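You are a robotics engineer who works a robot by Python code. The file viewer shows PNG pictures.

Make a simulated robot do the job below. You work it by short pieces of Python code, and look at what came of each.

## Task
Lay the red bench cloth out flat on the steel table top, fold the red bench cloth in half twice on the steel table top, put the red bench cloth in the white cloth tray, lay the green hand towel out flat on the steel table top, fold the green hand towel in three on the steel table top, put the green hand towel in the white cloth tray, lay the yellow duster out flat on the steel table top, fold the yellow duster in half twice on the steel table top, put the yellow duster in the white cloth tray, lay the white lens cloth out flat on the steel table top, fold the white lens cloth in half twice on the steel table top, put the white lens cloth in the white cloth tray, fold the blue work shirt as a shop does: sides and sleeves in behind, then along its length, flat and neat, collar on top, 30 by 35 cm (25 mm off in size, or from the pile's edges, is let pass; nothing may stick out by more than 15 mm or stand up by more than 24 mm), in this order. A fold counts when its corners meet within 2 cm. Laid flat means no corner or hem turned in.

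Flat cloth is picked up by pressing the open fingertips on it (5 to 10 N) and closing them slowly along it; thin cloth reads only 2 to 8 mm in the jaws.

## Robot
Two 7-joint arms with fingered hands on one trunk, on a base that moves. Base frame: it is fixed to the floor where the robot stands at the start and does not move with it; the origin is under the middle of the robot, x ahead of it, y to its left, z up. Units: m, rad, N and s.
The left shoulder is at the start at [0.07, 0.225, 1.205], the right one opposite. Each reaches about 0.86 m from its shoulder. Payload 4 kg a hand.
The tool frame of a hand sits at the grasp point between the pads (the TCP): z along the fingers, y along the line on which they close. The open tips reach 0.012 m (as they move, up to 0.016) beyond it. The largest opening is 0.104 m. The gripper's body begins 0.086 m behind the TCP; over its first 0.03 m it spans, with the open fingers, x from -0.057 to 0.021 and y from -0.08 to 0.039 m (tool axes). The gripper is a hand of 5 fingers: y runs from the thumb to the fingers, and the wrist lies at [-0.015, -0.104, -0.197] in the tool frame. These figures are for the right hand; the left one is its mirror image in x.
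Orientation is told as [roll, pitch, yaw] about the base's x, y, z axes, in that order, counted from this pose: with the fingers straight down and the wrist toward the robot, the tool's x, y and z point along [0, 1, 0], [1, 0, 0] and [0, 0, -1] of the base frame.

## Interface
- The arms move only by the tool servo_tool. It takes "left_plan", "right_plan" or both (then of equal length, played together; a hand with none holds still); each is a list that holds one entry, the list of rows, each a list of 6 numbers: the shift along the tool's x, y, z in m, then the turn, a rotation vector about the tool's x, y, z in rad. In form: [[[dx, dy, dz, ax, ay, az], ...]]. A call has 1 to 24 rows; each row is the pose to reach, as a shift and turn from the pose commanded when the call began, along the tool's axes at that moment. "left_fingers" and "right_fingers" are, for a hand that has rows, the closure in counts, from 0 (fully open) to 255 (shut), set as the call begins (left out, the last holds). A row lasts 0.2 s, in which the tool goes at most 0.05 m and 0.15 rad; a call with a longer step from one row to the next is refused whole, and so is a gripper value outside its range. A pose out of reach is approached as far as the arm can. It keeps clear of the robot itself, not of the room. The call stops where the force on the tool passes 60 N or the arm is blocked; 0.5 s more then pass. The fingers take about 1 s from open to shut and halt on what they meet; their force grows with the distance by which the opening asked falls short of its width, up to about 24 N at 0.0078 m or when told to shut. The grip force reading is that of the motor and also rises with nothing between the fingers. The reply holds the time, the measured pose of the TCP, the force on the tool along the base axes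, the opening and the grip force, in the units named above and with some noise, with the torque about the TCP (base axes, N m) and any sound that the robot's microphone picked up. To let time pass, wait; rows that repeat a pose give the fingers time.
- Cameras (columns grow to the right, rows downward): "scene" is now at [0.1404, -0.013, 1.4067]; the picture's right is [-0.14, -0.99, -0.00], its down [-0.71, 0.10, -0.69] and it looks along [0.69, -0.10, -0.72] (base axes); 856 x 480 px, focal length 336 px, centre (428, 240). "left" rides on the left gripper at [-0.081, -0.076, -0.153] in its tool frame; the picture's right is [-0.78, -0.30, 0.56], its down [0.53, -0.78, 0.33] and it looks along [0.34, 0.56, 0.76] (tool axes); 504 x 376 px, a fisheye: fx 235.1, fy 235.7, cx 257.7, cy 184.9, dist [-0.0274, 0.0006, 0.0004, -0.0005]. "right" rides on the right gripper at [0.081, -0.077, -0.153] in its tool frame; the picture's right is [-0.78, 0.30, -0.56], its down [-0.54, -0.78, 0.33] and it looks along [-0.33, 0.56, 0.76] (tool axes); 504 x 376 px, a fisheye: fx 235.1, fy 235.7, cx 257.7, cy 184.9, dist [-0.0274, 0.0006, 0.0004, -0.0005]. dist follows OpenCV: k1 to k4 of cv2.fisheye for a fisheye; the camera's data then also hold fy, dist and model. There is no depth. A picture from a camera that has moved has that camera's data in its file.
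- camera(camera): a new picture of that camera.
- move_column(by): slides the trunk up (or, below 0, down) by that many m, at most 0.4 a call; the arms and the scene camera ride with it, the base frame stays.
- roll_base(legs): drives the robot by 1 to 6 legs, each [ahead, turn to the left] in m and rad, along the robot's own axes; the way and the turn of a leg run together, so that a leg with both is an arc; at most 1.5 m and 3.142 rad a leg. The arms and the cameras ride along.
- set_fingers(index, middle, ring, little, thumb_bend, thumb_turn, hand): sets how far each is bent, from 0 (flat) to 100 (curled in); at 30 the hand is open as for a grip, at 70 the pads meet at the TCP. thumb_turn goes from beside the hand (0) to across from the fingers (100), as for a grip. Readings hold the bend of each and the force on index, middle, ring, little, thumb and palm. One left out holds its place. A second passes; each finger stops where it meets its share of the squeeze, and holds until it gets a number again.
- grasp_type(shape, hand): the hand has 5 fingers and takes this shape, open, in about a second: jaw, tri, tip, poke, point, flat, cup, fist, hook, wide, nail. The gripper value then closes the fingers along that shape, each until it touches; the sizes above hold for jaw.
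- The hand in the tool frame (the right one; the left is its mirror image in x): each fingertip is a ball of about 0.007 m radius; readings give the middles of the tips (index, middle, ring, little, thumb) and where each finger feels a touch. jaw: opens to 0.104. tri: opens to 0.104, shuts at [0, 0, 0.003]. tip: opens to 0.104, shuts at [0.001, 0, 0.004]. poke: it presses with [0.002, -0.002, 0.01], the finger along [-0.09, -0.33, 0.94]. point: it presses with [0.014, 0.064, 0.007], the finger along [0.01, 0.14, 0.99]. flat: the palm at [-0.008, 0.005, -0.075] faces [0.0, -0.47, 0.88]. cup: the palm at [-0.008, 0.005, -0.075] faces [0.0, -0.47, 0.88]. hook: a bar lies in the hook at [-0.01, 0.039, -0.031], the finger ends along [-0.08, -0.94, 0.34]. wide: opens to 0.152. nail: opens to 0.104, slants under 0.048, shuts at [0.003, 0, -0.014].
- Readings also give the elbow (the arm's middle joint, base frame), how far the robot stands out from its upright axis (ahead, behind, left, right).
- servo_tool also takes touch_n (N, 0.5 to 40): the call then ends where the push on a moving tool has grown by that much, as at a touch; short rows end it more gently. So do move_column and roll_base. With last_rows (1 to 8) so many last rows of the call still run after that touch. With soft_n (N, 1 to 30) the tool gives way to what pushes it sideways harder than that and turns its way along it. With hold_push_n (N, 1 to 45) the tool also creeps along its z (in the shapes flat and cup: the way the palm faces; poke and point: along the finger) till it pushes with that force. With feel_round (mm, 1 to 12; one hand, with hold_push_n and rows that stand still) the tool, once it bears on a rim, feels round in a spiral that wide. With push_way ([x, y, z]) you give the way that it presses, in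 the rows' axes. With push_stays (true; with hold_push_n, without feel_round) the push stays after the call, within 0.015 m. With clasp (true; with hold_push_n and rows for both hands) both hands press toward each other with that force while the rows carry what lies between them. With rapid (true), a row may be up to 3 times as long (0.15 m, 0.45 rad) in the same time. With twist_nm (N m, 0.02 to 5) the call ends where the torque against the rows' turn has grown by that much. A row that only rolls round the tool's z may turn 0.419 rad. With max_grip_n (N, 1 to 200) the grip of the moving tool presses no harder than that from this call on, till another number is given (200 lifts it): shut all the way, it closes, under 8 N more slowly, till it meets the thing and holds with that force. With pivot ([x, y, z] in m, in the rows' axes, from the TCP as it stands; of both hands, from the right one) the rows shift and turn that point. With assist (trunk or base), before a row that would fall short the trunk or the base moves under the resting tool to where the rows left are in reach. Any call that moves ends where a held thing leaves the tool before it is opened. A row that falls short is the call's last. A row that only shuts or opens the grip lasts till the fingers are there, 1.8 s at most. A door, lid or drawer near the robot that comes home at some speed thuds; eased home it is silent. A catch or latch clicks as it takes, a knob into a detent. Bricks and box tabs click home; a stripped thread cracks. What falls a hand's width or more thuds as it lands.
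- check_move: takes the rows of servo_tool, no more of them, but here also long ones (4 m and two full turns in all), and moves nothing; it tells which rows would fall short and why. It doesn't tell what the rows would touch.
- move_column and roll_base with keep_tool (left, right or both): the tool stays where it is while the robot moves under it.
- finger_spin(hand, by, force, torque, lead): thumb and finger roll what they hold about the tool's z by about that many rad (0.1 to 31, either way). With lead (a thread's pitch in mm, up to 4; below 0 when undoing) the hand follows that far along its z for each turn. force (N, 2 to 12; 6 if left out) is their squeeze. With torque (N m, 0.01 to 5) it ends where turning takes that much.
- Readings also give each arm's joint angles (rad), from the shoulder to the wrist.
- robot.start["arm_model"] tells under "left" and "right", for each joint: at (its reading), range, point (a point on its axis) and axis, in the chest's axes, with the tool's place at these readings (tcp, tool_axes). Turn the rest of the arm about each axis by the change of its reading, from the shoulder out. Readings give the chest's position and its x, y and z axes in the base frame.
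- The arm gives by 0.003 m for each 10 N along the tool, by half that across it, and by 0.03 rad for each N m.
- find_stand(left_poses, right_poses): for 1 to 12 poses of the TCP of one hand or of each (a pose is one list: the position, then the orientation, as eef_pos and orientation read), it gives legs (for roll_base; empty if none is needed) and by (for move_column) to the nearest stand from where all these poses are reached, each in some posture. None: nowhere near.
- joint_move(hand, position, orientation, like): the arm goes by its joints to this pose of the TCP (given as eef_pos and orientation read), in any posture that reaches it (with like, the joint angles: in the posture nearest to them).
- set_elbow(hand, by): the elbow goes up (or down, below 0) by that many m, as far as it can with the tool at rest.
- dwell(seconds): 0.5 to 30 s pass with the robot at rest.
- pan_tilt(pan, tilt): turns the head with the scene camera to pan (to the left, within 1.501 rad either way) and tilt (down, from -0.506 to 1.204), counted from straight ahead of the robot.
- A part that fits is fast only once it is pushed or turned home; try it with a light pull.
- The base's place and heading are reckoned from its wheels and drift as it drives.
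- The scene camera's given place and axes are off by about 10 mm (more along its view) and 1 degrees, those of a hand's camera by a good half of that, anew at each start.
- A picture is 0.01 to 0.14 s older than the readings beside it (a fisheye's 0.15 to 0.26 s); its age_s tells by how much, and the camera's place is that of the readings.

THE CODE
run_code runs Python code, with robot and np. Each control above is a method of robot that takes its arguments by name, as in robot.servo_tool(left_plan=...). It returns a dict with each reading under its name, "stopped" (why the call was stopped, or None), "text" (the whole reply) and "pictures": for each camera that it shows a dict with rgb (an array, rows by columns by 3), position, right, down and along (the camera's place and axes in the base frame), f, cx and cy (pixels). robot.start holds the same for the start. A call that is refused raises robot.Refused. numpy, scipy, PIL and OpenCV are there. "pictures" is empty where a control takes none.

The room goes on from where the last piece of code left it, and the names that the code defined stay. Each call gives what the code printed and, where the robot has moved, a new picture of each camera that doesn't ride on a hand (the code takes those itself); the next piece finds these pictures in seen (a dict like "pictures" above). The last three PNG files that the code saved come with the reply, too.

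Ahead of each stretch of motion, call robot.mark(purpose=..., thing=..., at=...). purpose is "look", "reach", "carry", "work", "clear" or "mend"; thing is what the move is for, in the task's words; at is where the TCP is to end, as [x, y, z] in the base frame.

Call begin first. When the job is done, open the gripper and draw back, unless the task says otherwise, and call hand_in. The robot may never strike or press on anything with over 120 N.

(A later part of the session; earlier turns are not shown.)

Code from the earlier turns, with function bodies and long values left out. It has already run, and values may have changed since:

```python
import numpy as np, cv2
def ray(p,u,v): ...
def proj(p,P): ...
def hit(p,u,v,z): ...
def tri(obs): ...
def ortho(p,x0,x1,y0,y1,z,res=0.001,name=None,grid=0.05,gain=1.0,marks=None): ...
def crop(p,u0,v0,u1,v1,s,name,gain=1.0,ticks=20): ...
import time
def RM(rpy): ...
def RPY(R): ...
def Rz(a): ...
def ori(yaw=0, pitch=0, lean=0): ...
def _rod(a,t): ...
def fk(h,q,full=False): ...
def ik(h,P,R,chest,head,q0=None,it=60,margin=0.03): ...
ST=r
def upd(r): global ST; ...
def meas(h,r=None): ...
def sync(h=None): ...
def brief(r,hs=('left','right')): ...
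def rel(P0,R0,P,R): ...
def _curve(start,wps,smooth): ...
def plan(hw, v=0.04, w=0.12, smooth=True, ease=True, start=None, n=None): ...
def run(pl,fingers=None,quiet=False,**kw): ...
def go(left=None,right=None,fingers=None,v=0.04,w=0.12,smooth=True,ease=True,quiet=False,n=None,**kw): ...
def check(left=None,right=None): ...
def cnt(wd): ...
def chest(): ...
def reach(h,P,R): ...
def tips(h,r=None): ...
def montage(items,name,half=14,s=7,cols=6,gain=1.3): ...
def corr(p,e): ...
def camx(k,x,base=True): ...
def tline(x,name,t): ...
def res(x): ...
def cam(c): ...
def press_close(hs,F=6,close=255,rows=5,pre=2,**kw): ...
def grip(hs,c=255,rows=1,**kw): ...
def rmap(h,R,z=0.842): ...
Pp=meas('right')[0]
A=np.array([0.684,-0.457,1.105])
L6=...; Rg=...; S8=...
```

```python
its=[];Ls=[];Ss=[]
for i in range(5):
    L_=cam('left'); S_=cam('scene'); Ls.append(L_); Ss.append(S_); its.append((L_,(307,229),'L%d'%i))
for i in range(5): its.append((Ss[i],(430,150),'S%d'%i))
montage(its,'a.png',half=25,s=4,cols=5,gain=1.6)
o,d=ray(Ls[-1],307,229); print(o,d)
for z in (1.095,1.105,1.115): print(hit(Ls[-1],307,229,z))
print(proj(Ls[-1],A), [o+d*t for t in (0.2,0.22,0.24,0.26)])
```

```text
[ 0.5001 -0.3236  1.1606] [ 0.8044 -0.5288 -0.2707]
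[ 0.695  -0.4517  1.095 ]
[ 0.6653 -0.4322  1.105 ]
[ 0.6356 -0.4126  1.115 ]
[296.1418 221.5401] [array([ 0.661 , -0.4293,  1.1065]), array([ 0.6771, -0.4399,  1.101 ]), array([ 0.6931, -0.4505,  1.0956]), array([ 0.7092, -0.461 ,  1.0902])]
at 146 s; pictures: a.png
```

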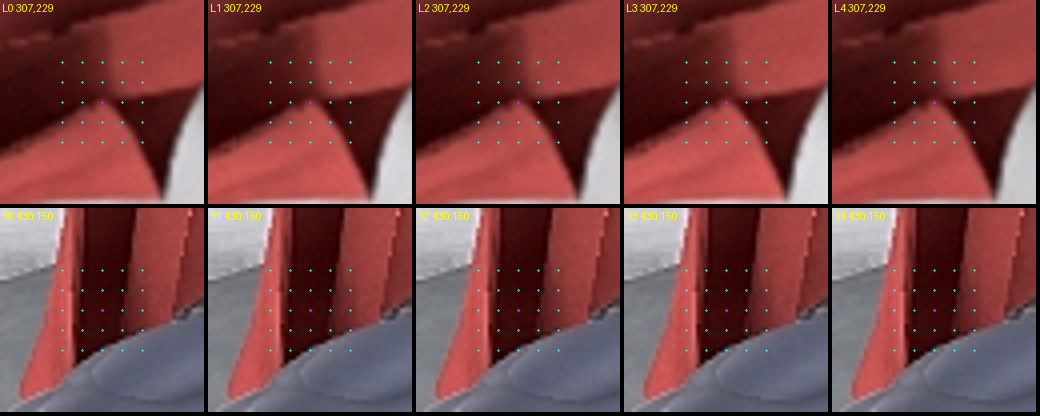

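```python
G=np.array([0.702,-0.449,1.110])
go(left=[(G,Rg)],v=0.02); sync()
L6=cam('left'); crop(L6,170,130,370,300,4,'a.png',gain=1.5)
```

```text
left p [0.7027, -0.4477, 1.1117] o [0.993, 0.001, -1.799] F [-0.3, -0.5, -0.6] w 0.0367 gf 0.0 ff [0.0, 0.1, 0.0, 0.0, 0.1, 0.1] el [0.7237, -0.0399, 1.2028]
t 147.4 stopped None
at 148 s; pictures: scene, a.png
```

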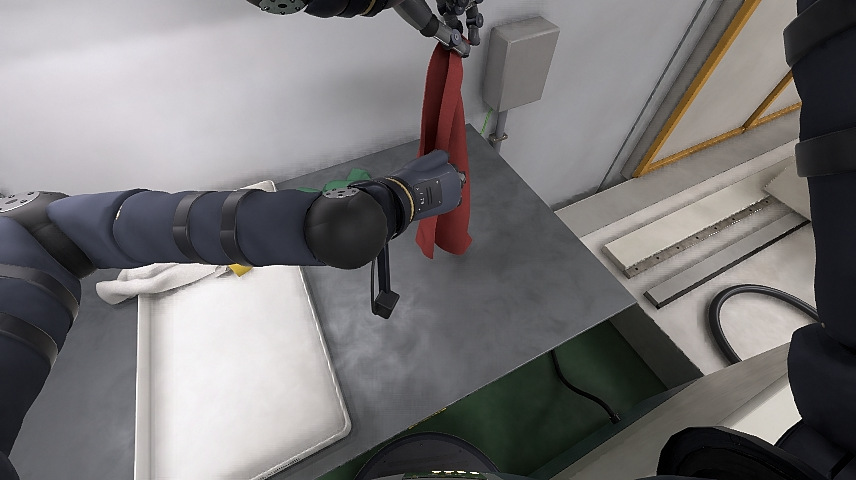

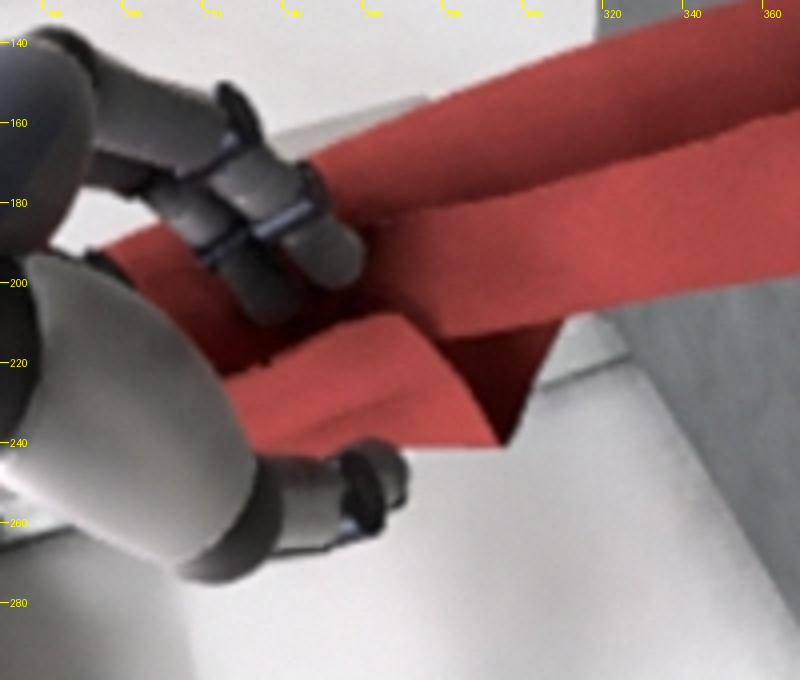

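```python
X,e=tri([(L6,269,208),(Ls[-1],307,229)]); P,R=meas('left'); print(X,e,R.T@(X-P))
o,d=ray(L6,269,208)
for t in (0.16,0.17,0.18,0.19,0.2,0.21): 
    X=o+d*t; print(t,X,R.T@(X-P),np.linalg.norm(X-meas('right')[0]))
R5=cam('right'); crop(R5,0,100,400,376,3,'b.png',gain=1.6)
```

```text
[ 0.7123 -0.4635  1.0887] [0.0006, 0.0006] [-0.0122  0.0133  0.0234]
0.16 [ 0.6702 -0.4274  1.097 ] [-0.0321 -0.0124 -0.0223] 0.2230268875929971
0.17 [ 0.6777 -0.4339  1.0954] [-0.0286 -0.0078 -0.0141] 0.21990921354140658
0.18 [ 0.6851 -0.4404  1.0939] [-0.0252 -0.0031 -0.006 ] 0.2172075777024836
0.19 [ 0.6926 -0.4469  1.0923] [-0.0217  0.0015  0.0022] 0.21493766869109063
0.2 [ 0.7    -0.4533  1.0908] [-0.0183  0.0061  0.0103] 0.2131132821607833
0.21 [ 0.7075 -0.4598  1.0892] [-0.0148  0.0108  0.0185] 0.21174593418604812
at 152 s; pictures: b.png
```

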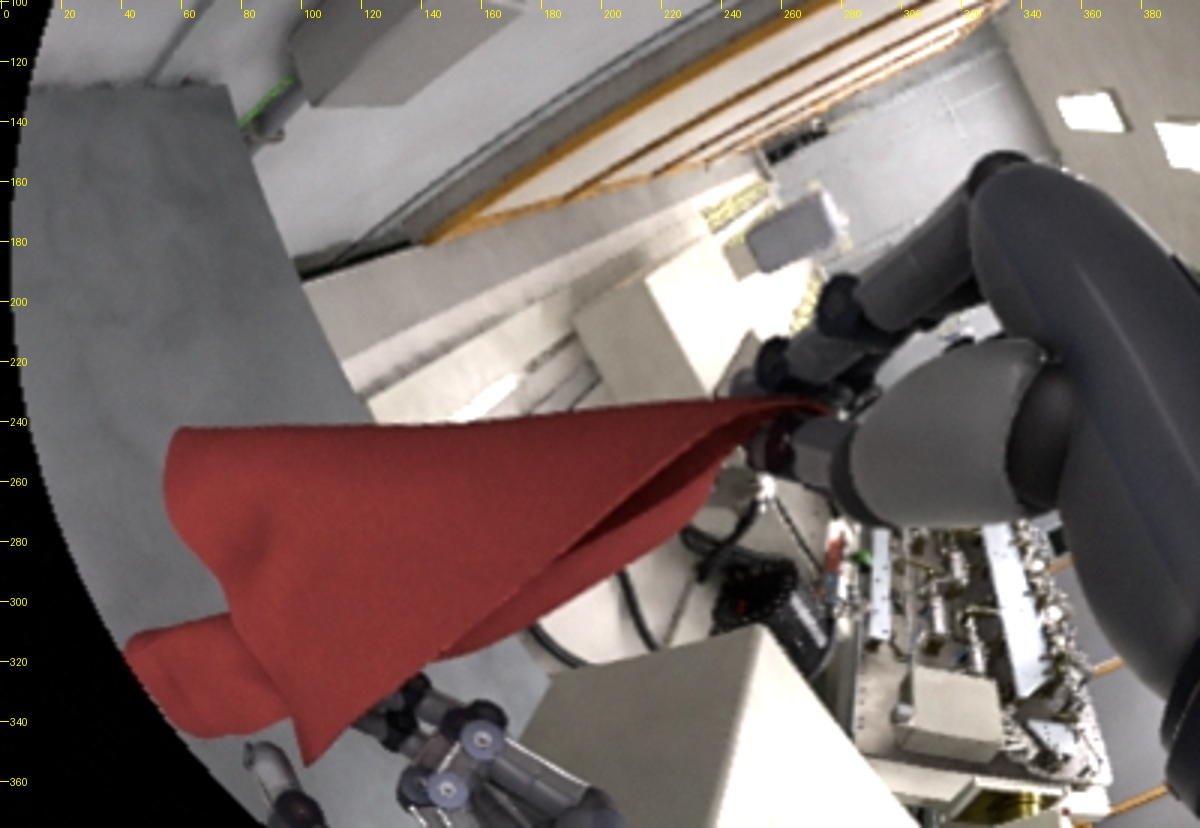

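```python
X,e=tri([(L6,269,208),(R5,102,355)]); P,R=meas('left'); loc=R.T@(X-P); print(X,e,loc)
print(proj(R5,tips('left')))
if abs(loc[1])<0.016 and max(e)<0.006:
    d=loc-np.array([-0.018,0,-0.010]); d[1]=0
    if np.linalg.norm(d)>0.006: go(left=[(P+R@d,R)],v=0.015); sync()
    r=grip(['left'],255,max_grip_n=5); print(r['left_fingertips'])
    R5=cam('right'); crop(R5,30,250,230,376,5,'b.png',gain=1.6)
    L6=cam('left'); crop(L6,170,130,370,300,4,'a.png',gain=1.5)
```

```text
[ 0.6907 -0.4434  1.0922] [0.0015, 0.0015] [-0.0233 -0.0014  0.    ]
[[117.7409 336.3632]
 [120.0835 328.5277]
 [149.781  377.219 ]
 [157.7221 378.6656]
 [ 87.3939 353.649 ]]
left p [0.707, -0.4446, 1.1005] o [0.992, 0.001, -1.8] F [0.2, 0.1, 0.7] w 0.0367 gf 0.0 ff [0.0, 0.0, 0.0, 0.0, 0.1, 0.0] el [0.7208, -0.0359, 1.1954]
t 155.1 stopped None 
left p [0.7066, -0.4448, 1.101] o [0.992, 0.001, -1.8] F [0.0, -1.1, 0.0] w 0.0001 gf 1.4 ff [0.1, 0.0, 0.0, 0.0, 0.1, 0.0] el [0.7213, -0.0355, 1.1981]
t 157.5 stopped None 
[[-0.009, 0.0011, 0.004], [0.0089, 0.0053, 0.0057], [0.0257, -0.0072, -0.0555], [0.0356, -0.0084, -0.062], [0.0005, -0.0078, 0.0047]]
at 159 s; pictures: scene, b.png, a.png
```

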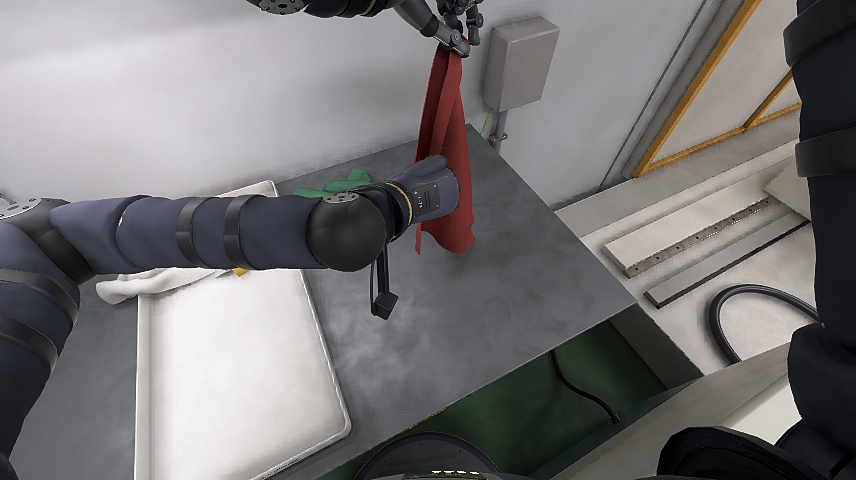

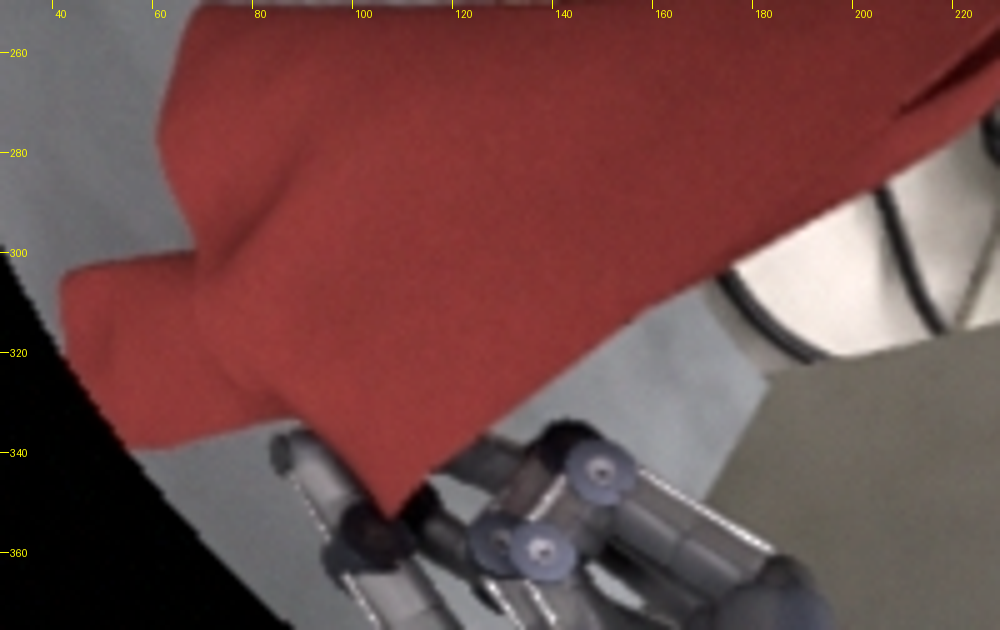

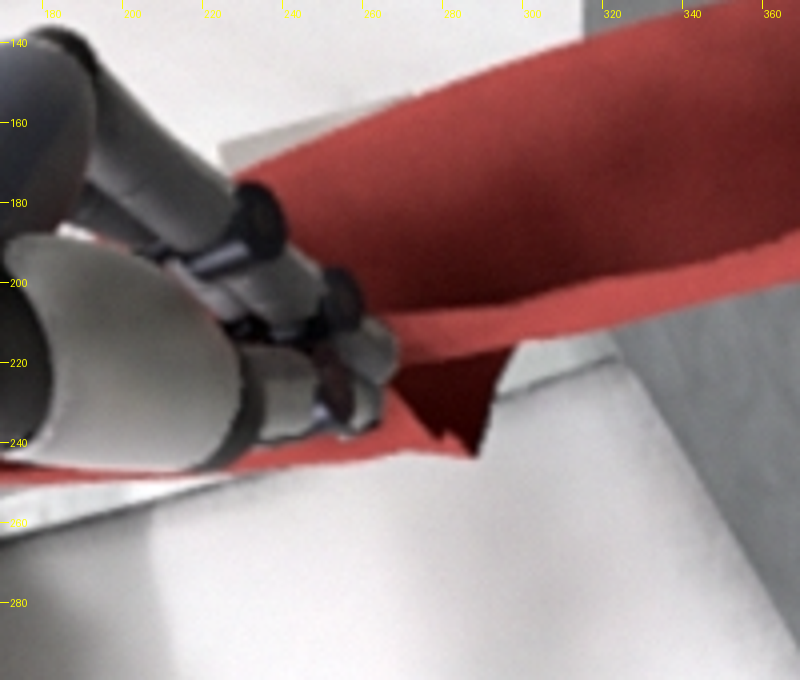

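```python
sync(); P,R=meas('left')
go(left=[(P+np.array([-0.03,0.012,0.018]),R)],v=0.015); sync()
R5=cam('right'); crop(R5,30,230,250,376,4,'b.png',gain=1.6)
L6=cam('left'); crop(L6,170,130,400,300,4,'a.png',gain=1.5)
```

```text
left p [0.6794, -0.4371, 1.1174] o [0.992, 0.001, -1.8] F [0.5, 0.5, 0.7] w 0.0001 gf 5.3 ff [0.1, 0.0, 0.0, 0.1, 0.0, 0.0] el [0.7274, -0.0434, 1.2041]
t 164.3 stopped None
at 166 s; pictures: scene, b.png, a.png
```

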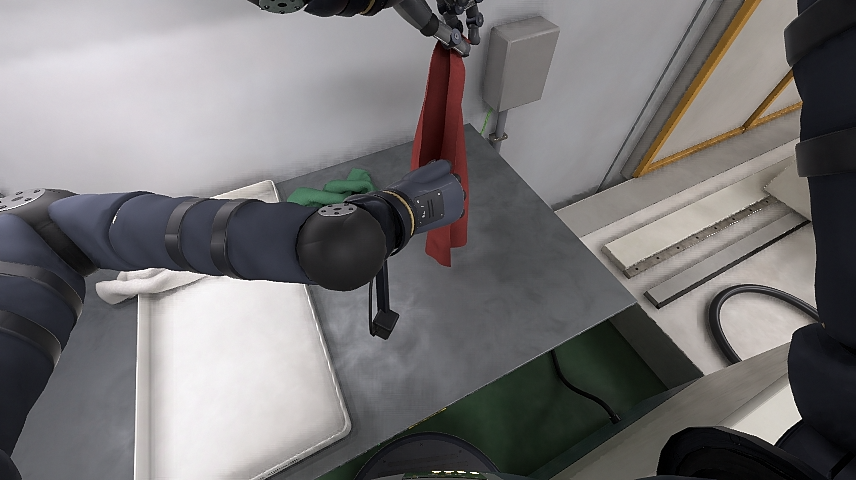

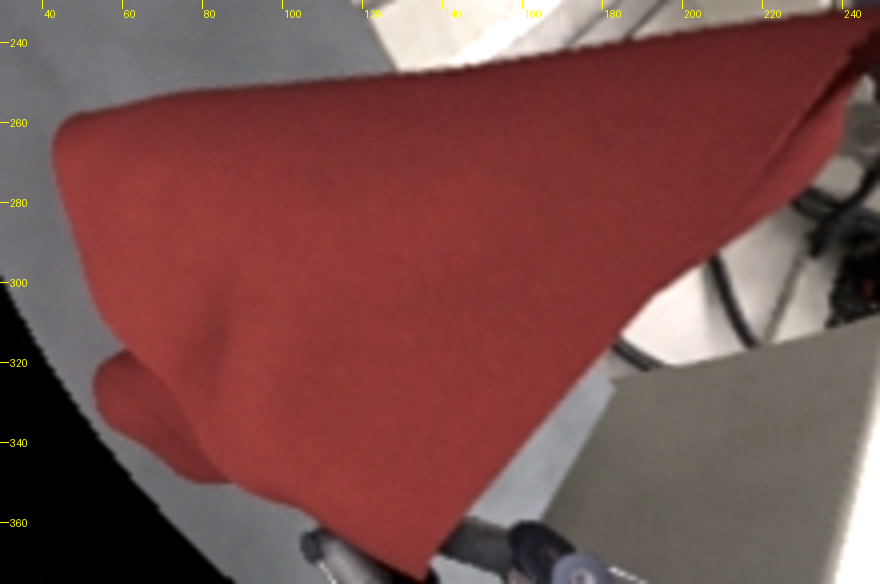

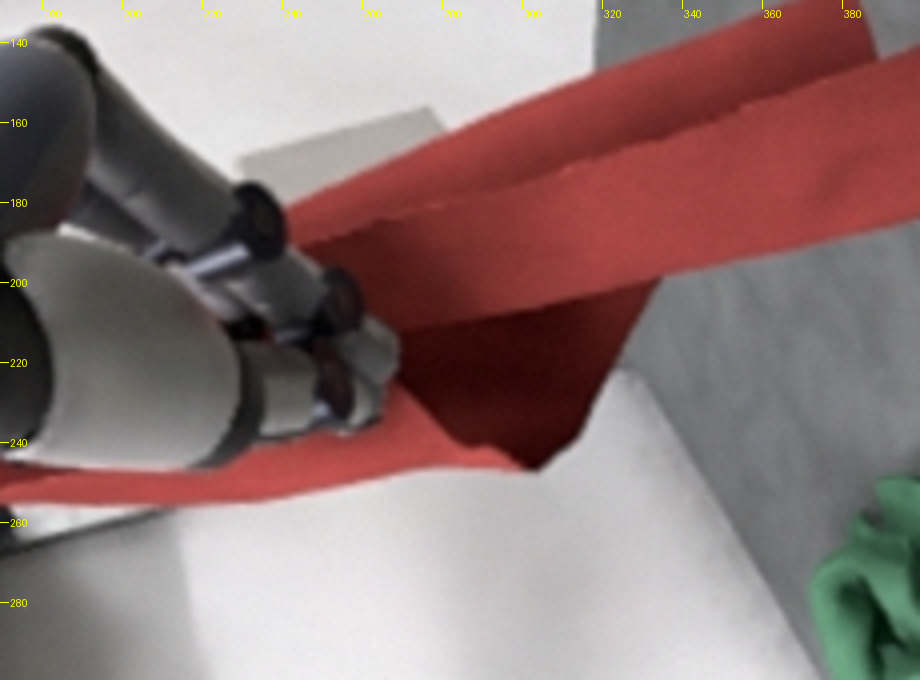

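```python
sync()
wl=[([0.65,-0.50,1.15],ori(-1.65,-0.1,0.8)),([0.61,-0.59,1.20],ori(-1.5,-0.35,0.6)),([0.585,-0.68,1.24],ori(-1.45,-0.55,0.4))]
wr=[([0.75,-0.56,1.29],ori(-0.2,-0.55,-0.3)),([0.775,-0.63,1.27],ori(0.6,-0.4,-0.4)),([0.78,-0.70,1.24],ori(1.3,-0.15,-0.6))]
def dists(wl,wr,**k):
    pl=plan({'left':wl,'right':wr},**k); return np.array([np.linalg.norm(a[0]-b[0]) for a,b in zip(pl['left'],pl['right'])]).round(3)
print(dists(wl,wr))
r=check(left=wl,right=wr)
if 'every row is in reach' in r['text']:
    robot.mark(purpose='work',thing='red bench cloth, spread it',at=wr[-1][0])
    r=go(left=wl,right=wr,v=0.025,w=0.11); sync(); print(r['left_joint angles'],r['right_joint angles'])
    L6=cam('left'); crop(L6,0,0,504,376,2,'a.png',gain=1.3)
```

```text
[0.198 0.196 0.193 0.191 0.188 0.186 0.184 0.183 0.182 0.18  0.18  0.18
 0.181 0.182 0.184 0.185 0.186 0.188 0.19  0.193 0.195 0.196]
every row is in reach
left fingertips at the last pose, as now bent (base frame): [[0.576, -0.683, 1.236], [0.593, -0.682, 1.241], [0.576, -0.64, 1.297], [0.584, -0.633, 1.304], [0.583, -0.676, 1.235]]
right fingertips at the last pose, as now bent (base frame): [[0.774, -0.696, 1.232], [0.789, -0.699, 1.242], [0.76, -0.71, 1.305], [0.766, -0.714, 1.316], [0.779, -0.708, 1.236]]
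left p [0.5846, -0.6783, 1.2404] o [0.407, -0.549, -1.45] F [0.4, -0.4, -0.1] w 0.0001 gf 5.1 ff [0.1, 0.0, 0.0, 0.0, 0.1, 0.1] el [0.6663, -0.2392, 1.3476]
right p [0.7783, -0.6997, 1.2406] o [-0.594, -0.148, 1.295] F [1.0, 0.1, 0.2] w 0.0 gf 4.9 ff [0.0, 0.1, 0.0, 0.0, 0.1, 0.0] el [0.3424, -0.7747, 1.3479]
t 176.1 stopped None 
[1.747, -0.216, -1.539, 1.632, 0.515, -1.119, 1.068] [1.848, 0.955, -1.679, 1.318, 2.388, -1.014, -1.606]
at 177 s; pictures: scene, a.png
```

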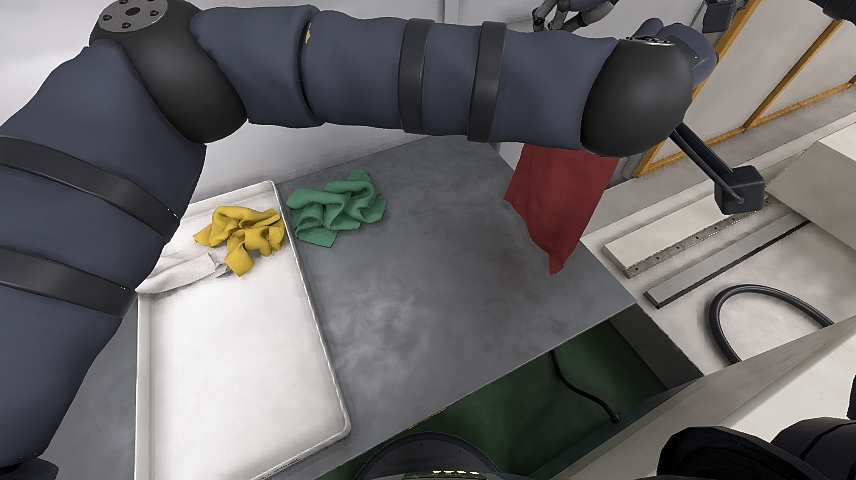

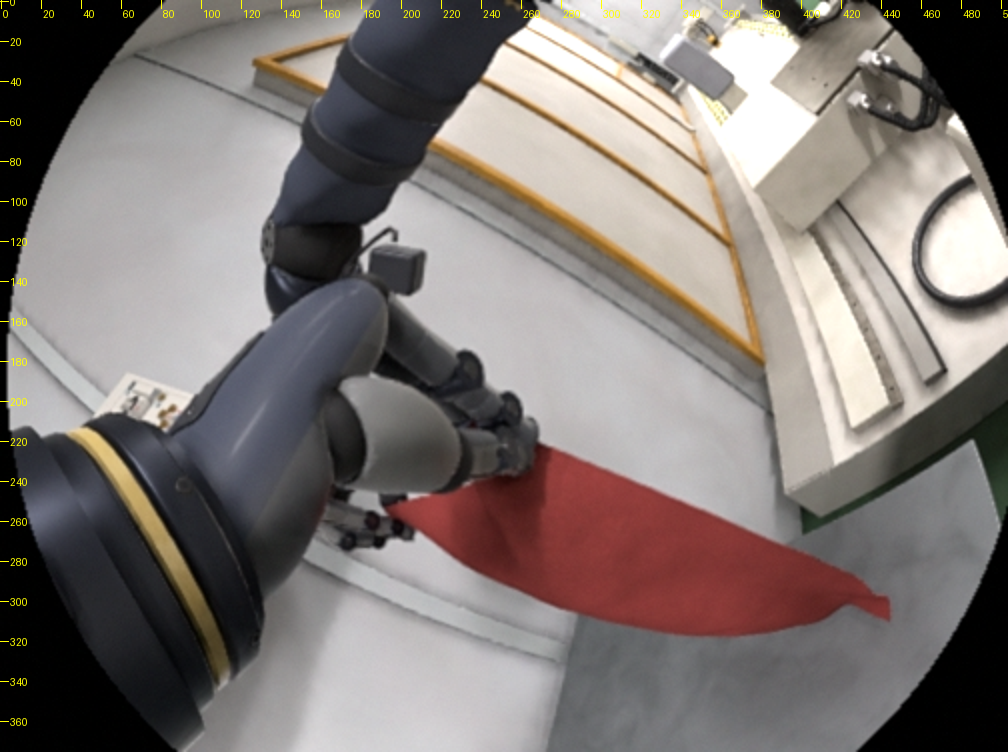

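```python
R5=cam('right'); crop(R5,0,0,504,376,2,'b.png',gain=1.5)
S8=cam('scene'); crop(S8,480,130,640,290,5,'c.png',gain=1.5)
```

```text
at 181 s; pictures: b.png, c.png
```

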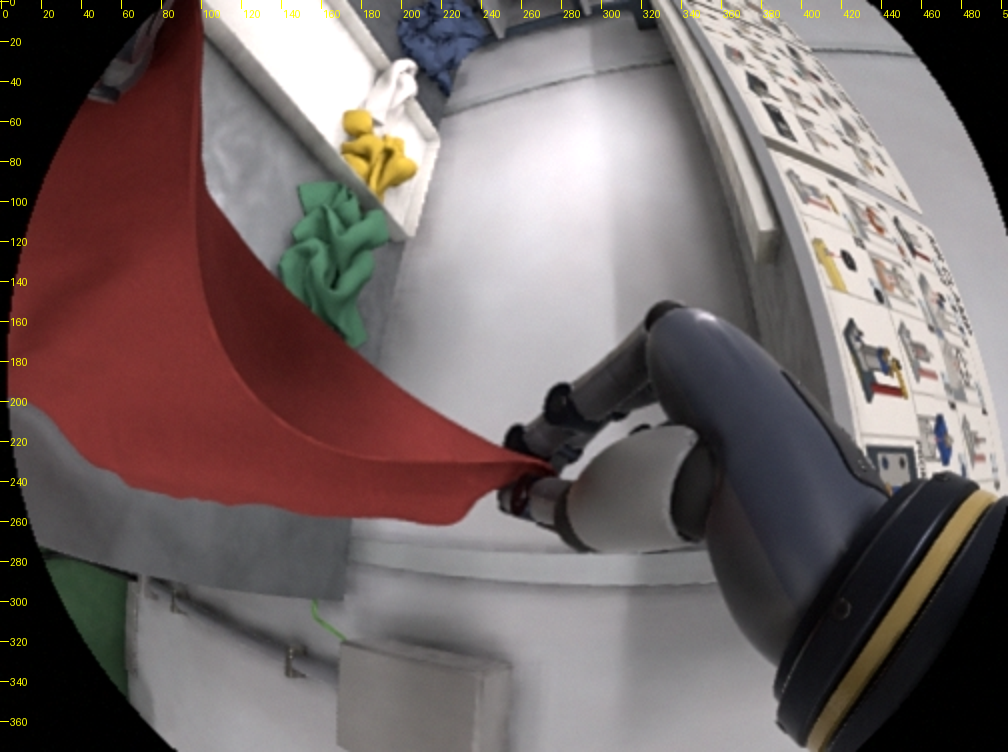

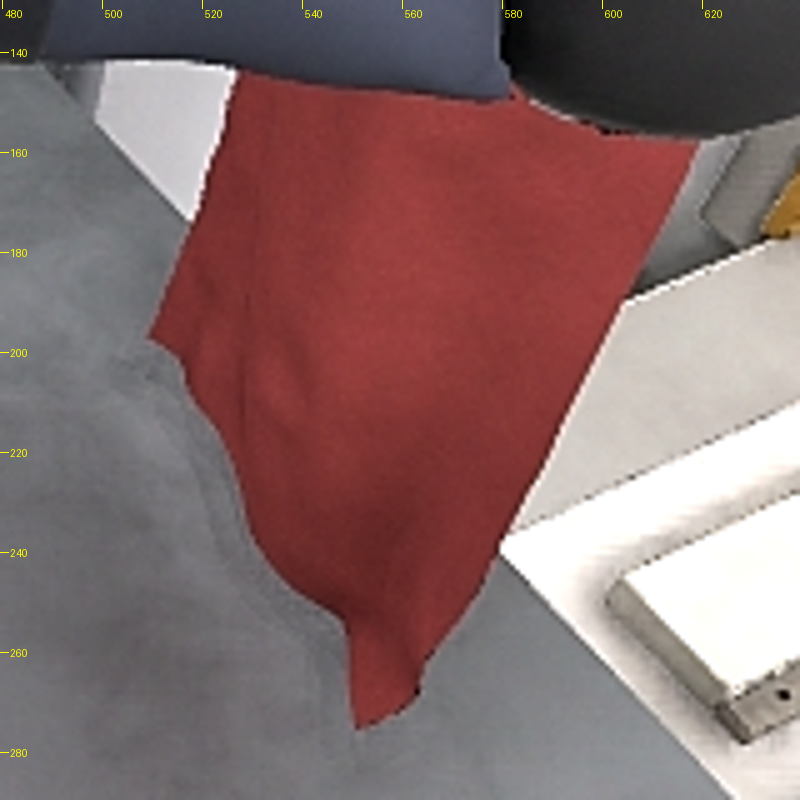

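```python
L6=cam('left'); crop(L6,380,260,470,330,8,'a.png',gain=1.5)
for z in (0.83,0.85,0.87): print(z,hit(S8,551,275,z),hit(S8,549,255,z),hit(S8,563,268,z),hit(S8,509,197,z))
print(tri([(S8,551,275),(L6,444,309)]))
```

```text
0.83 [ 0.5853 -0.6978  0.83  ] [ 0.6292 -0.7274  0.83  ] [ 0.5875 -0.7329  0.83  ] [ 0.8206 -0.7502  0.83  ]
0.85 [ 0.5786 -0.6852  0.85  ] [ 0.6212 -0.7139  0.85  ] [ 0.5808 -0.7193  0.85  ] [ 0.8066 -0.736   0.85  ]
0.87 [ 0.5719 -0.6727  0.87  ] [ 0.6131 -0.7004  0.87  ] [ 0.574  -0.7056  0.87  ] [ 0.7926 -0.7218  0.87  ]
(array([ 0.575 , -0.6776,  0.8624]), [0.0005, 0.0005])
at 181 s; pictures: a.png
```

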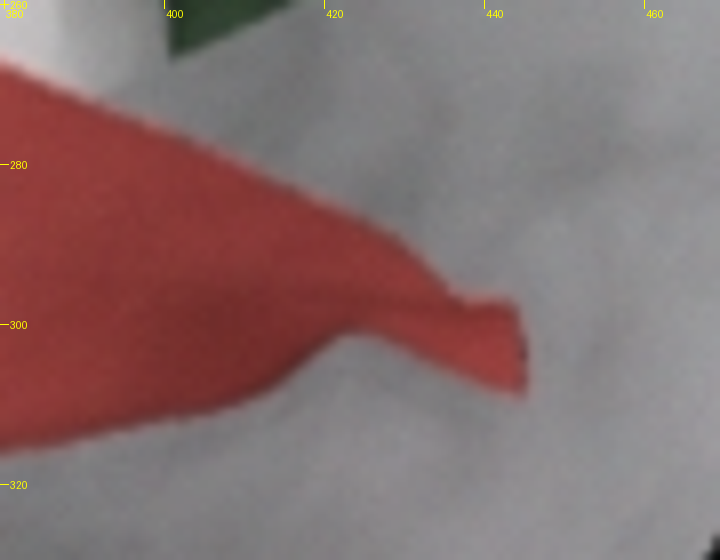

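```python
sync()
wl=[([0.58,-0.745,1.235],ori(-1.45,-0.6,0.4)),([0.58,-0.71,1.19],ori(-1.45,-0.55,0.35)),([0.58,-0.62,1.15],ori(-1.45,-0.45,0.3)),([0.585,-0.40,0.95],ori(-1.45,-0.15,0.1)),([0.59,-0.30,0.862],ori(-1.45,0,0))]
wr=[([0.783,-0.765,1.235],ori(1.3,-0.1,-0.65)),([0.783,-0.73,1.19],ori(1.3,-0.1,-0.65)),([0.783,-0.64,1.15],ori(1.3,-0.1,-0.6)),([0.788,-0.42,0.95],ori(1.35,-0.05,-0.5)),([0.793,-0.32,0.862],ori(1.4,0,-0.45))]
print(dists(wl,wr))
r=check(left=wl,right=wr)
if 'every row is in reach' in r['text']:
    robot.mark(purpose='work',thing='red bench cloth, lay it flat',at=wr[-1][0])
    r=go(left=wl,right=wr,v=0.028,w=0.11); sync(); print(r['left_joint angles'],r['right_joint angles'])
    R5=cam('right'); crop(R5,0,0,504,376,2,'b.png',gain=1.5)
    L6=cam('left'); crop(L6,0,0,504,376,2,'a.png',gain=1.3)
```

```text
[0.198 0.202 0.204 0.204 0.204 0.204 0.204 0.204 0.204 0.204 0.204 0.204
 0.204 0.204 0.204 0.204 0.204 0.204 0.204]
left hand would fall short: row 1 (row 1: the arm would meet the robot's body; short by 0.007 m and 0.0 rad; another posture of the arm reaches the last pose; with assist the robot looks for a place from which the rows are in reach)
left fingertips at the last pose, as now bent (base frame): [[0.579, -0.303, 0.859], [0.596, -0.303, 0.856], [0.612, -0.294, 0.926], [0.624, -0.291, 0.931], [0.585, -0.296, 0.858]]
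right fingertips at the last pose, as now bent (base frame): [[0.788, -0.319, 0.855], [0.805, -0.317, 0.862], [0.788, -0.324, 0.93], [0.796, -0.326, 0.94], [0.796, -0.328, 0.858]]
at 181 s; pictures: scene
```

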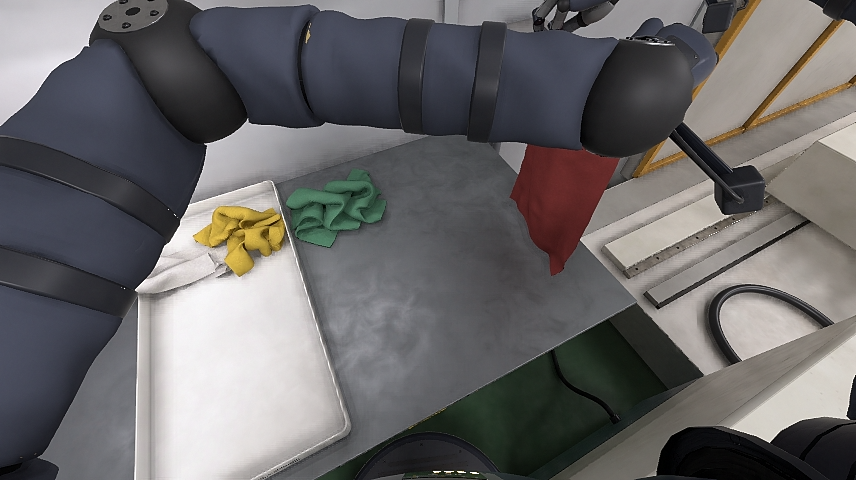

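```python
wl[0]=([0.585,-0.725,1.23],ori(-1.45,-0.62,0.4)); wr[0]=([0.787,-0.745,1.23],wr[0][1])
wl[1]=([0.585,-0.695,1.19],ori(-1.45,-0.58,0.35)); wr[1]=([0.788,-0.715,1.19],wr[1][1])
wl[2]=([0.585,-0.615,1.145],wl[2][1]); wr[2]=([0.788,-0.635,1.145],wr[2][1])
r=check(left=wl,right=wr)
if 'every row is in reach' in r['text']:
    robot.mark(purpose='work',thing='red bench cloth, lay it flat',at=wr[-1][0])
    r=go(left=wl,right=wr,v=0.028,w=0.11); sync(); print(r['left_joint angles'],r['right_joint angles'])
    R5=cam('right'); crop(R5,0,0,504,376,2,'b.png',gain=1.5)
    L6=cam('left'); crop(L6,0,0,504,376,2,'a.png',gain=1.3)
```

```text
every row is in reach
left fingertips at the last pose, as now bent (base frame): [[0.579, -0.303, 0.859], [0.596, -0.303, 0.856], [0.612, -0.294, 0.926], [0.624, -0.291, 0.931], [0.585, -0.296, 0.858]]
right fingertips at the last pose, as now bent (base frame): [[0.788, -0.319, 0.855], [0.805, -0.317, 0.862], [0.788, -0.324, 0.93], [0.796, -0.326, 0.94], [0.796, -0.328, 0.858]]
left p [0.5889, -0.3007, 0.861] o [-0.003, -0.006, -1.449] F [-0.1, 0.1, -0.3] w 0.0001 gf 5.1 ff [0.0, 0.1, 0.1, 0.0, 0.1, 0.0] el [0.7067, 0.0566, 1.1943]
right p [0.7952, -0.321, 0.8617] o [-0.453, 0.0, 1.402] F [0.1, 0.3, -0.8] w 0.0 gf 4.7 ff [0.0, 0.0, 0.1, 0.0, 0.0, 0.1] el [0.5644, -0.5597, 1.2766]
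t 186.1 stopped None 
[1.253, 0.716, -2.115, 2.182, 0.305, -0.668, 0.976] [1.592, -0.033, -2.471, 1.367, 2.08, 0.068, -0.89]
at 186 s; pictures: scene, b.png, a.png
```

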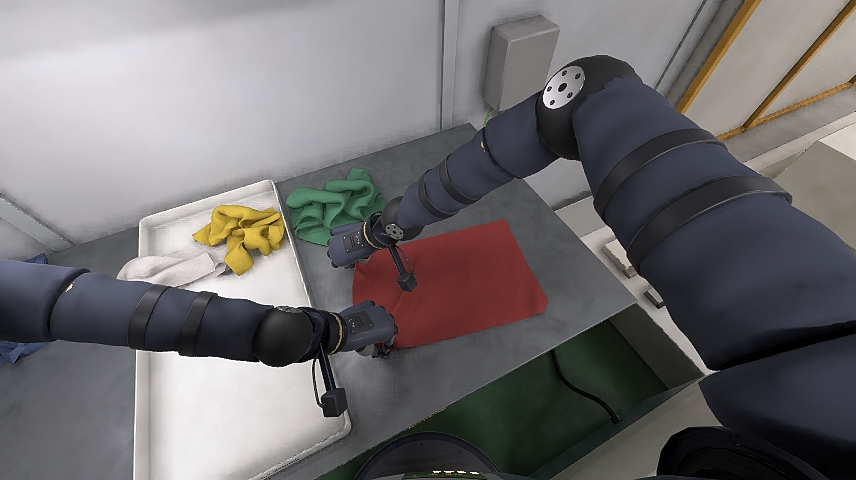

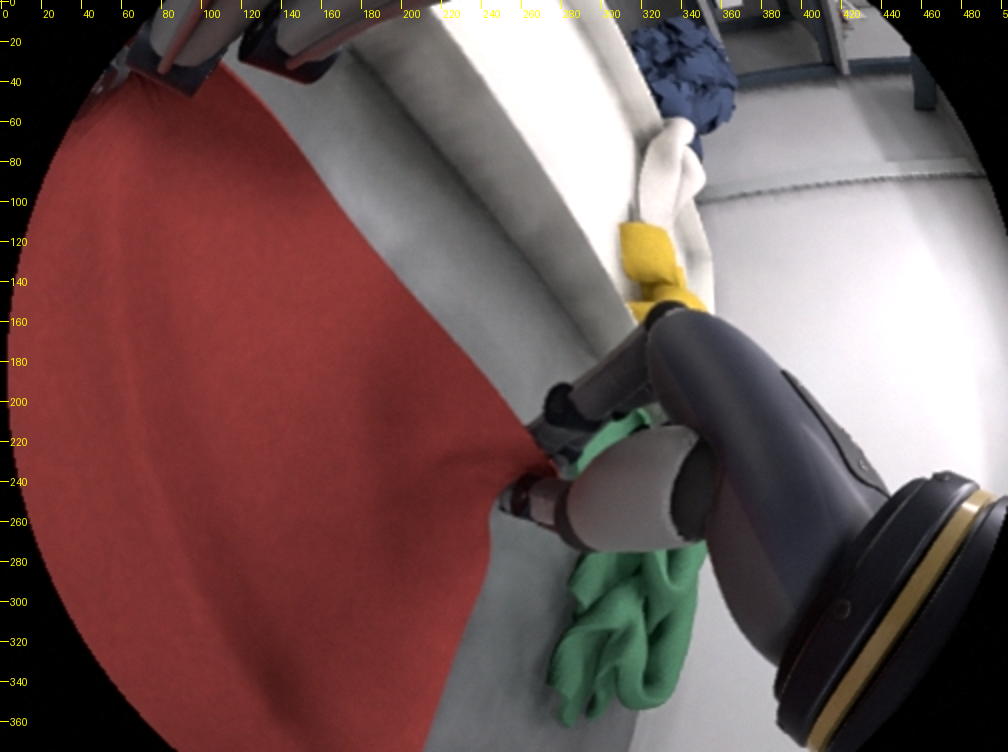

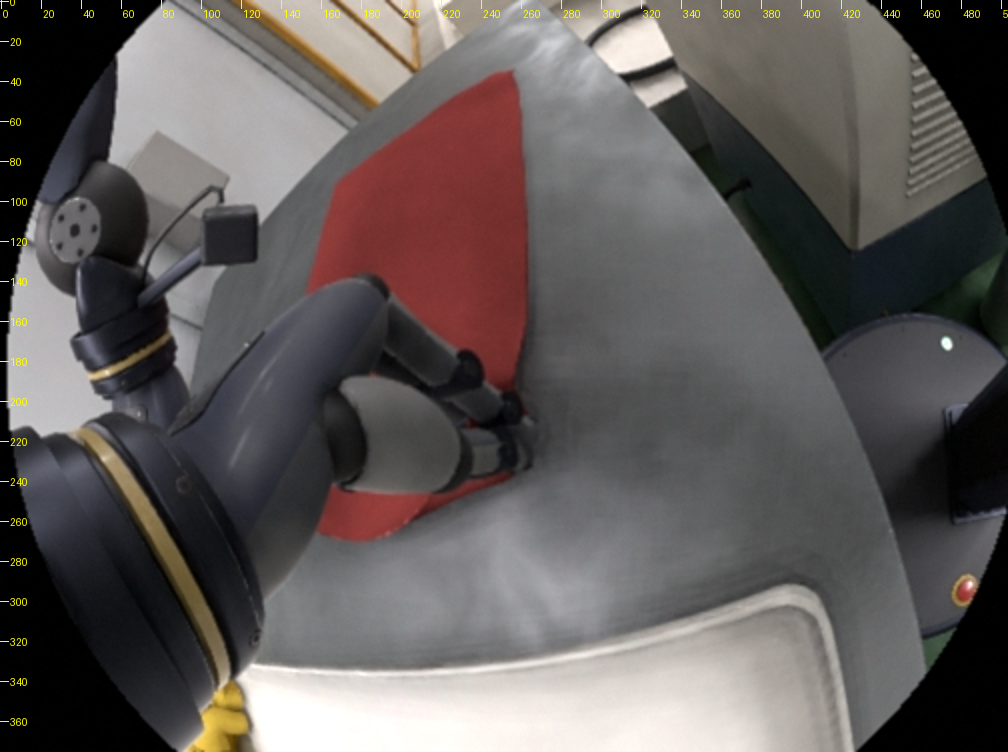

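```python
ZT=0.832
S8=cam('scene'); crop(S8,490,260,570,330,10,'c.png',gain=1.5)
ortho(S8,0.48,0.9,-0.8,-0.22,ZT,res=0.0006,name='a.png',gain=1.3)
```

```text
at 186 s; pictures: c.png, a.png
```

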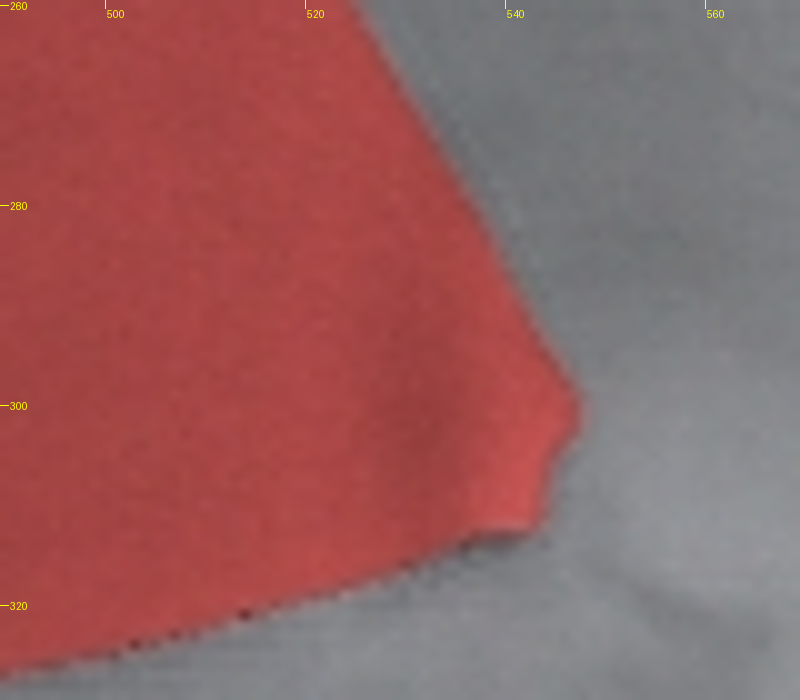

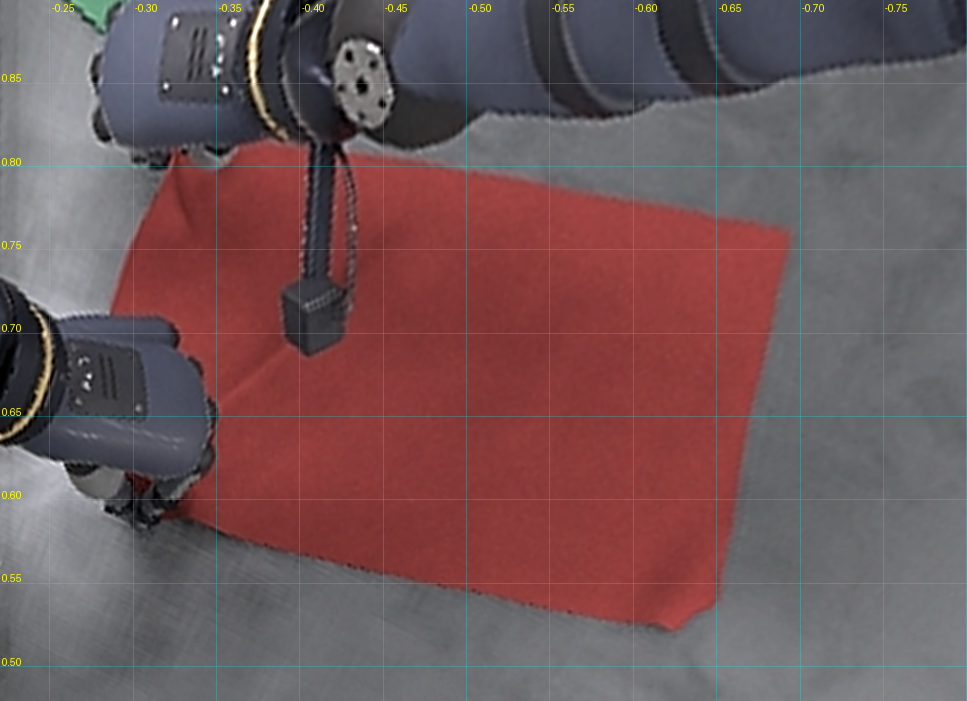

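```python
Pl,Rl=meas('left');Pr,Rr=meas('right')
d=np.array([0.025,0.034,-0.011])
r=go(left=[(Pl+d+[-0.002,0,0],Rl)],right=[(Pr+d+[0.003,0,0],Rr)],v=0.015); sync()
S8=cam('scene'); crop(S8,470,250,560,330,8,'c.png',gain=1.5)
```

```text
left p [0.6083, -0.2687, 0.8544] o [0.001, -0.004, -1.454] F [-0.9, -1.2, 8.3] w 0.0001 gf 5.3 ff [0.0, 0.0, 0.0, 0.0, 0.0, 0.1] el [0.6948, 0.0893, 1.2086]
right p [0.8233, -0.2864, 0.8553] o [-0.453, -0.002, 1.402] F [-2.5, -0.7, 7.7] w 0.0 gf 5.1 ff [6.3, 0.1, 0.1, 0.1, 0.0, 0.0] el [0.565, -0.5407, 1.2416]
t 187.8 stopped None
at 188 s; pictures: scene, c.png
```

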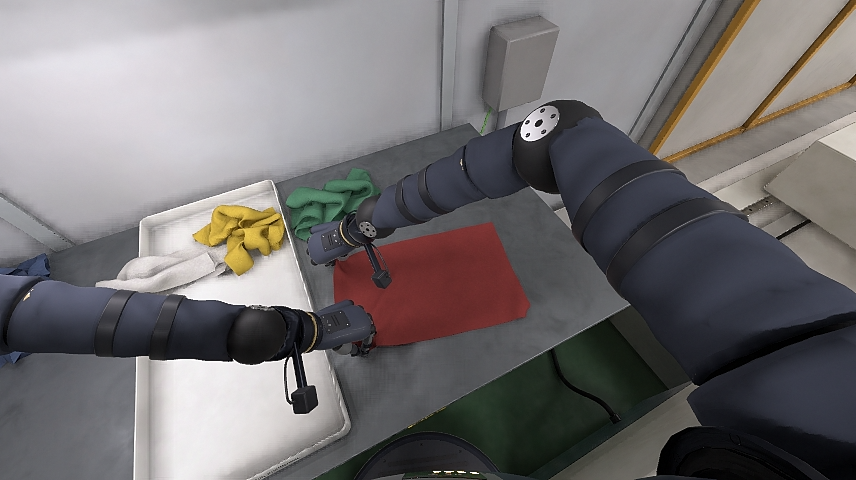

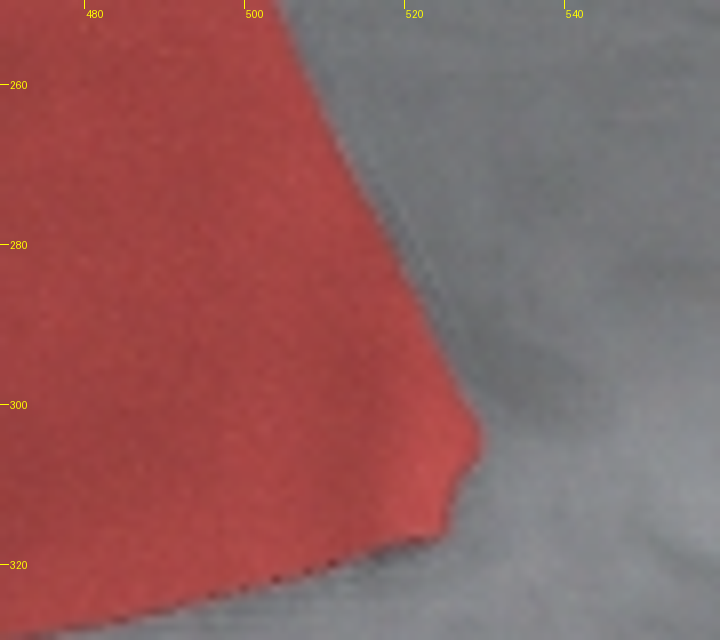

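```python
print(tips('left'),tips('right'))
STT=ST; ST_S=cam('scene')
Pl,Rl=meas('left');Pr,Rr=meas('right')
robot.mark(purpose='clear',thing='red bench cloth',at=[0.62,-0.22,1.0])
go(left=[(Pl+[0,0,0.003],Rl)],right=[(Pr+[0,0,0.003],Rr)],quiet=True); sync()
grip(['left','right'],cnt(0.026))
Pl,Rl=meas('left');Pr,Rr=meas('right')
r=go(left=[(Pl+[-0.003,0.006,0.03],Rl),([0.64,-0.20,0.98],ori(-1.2))],right=[(Pr+[0.003,0.006,0.03],Rr),([0.83,-0.36,0.99],ori(1.0,0,-0.3))],v=0.03); sync()
S8=cam('scene'); ortho(S8,0.48,0.9,-0.8,-0.2,0.83,res=0.0006,name='a.png',gain=1.3)
```

```text
[[ 0.5992 -0.27    0.8512]
 [ 0.6166 -0.2695  0.8483]
 [ 0.6335 -0.2602  0.9188]
 [ 0.6442 -0.2586  0.9232]
 [ 0.6058 -0.2651  0.8504]] [[ 0.8161 -0.2864  0.8483]
 [ 0.834  -0.2838  0.8554]
 [ 0.8169 -0.2911  0.9241]
 [ 0.8249 -0.2922  0.9338]
 [ 0.8261 -0.2948  0.8523]]
left p [0.6107, -0.2686, 0.8546] o [-0.003, 0.0, -1.449] F [0.6, 0.7, 0.4] w 0.0339 gf 0.2 ff [0.0, 0.1, 0.1, 0.0, 0.1, 0.0] el [0.6937, 0.0917, 1.2114]
right p [0.8218, -0.2873, 0.8554] o [-0.452, -0.005, 1.402] F [-0.6, -1.3, 2.0] w 0.0303 gf 0.1 ff [2.5, 0.1, 0.0, 0.0, 0.0, 0.1] el [0.565, -0.5395, 1.2398]
t 189.6 stopped None 
left p [0.6415, -0.2011, 0.9783] o [-0.006, 0.002, -1.207] F [0.4, 0.6, -1.1] w 0.0263 gf 0.0 ff [0.0, 0.0, 0.1, 0.1, 0.0, 0.0] el [0.6364, 0.1909, 1.2876]
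right p [0.8291, -0.3572, 0.9887] o [-0.303, 0.001, 0.995] F [0.5, 0.2, -0.1] w 0.0257 gf 0.1 ff [0.0, 0.1, 0.0, 0.0, 0.1, 0.1] el [0.5468, -0.5386, 1.4035]
t 192.2 stopped None
at 192 s; pictures: scene, a.png
```

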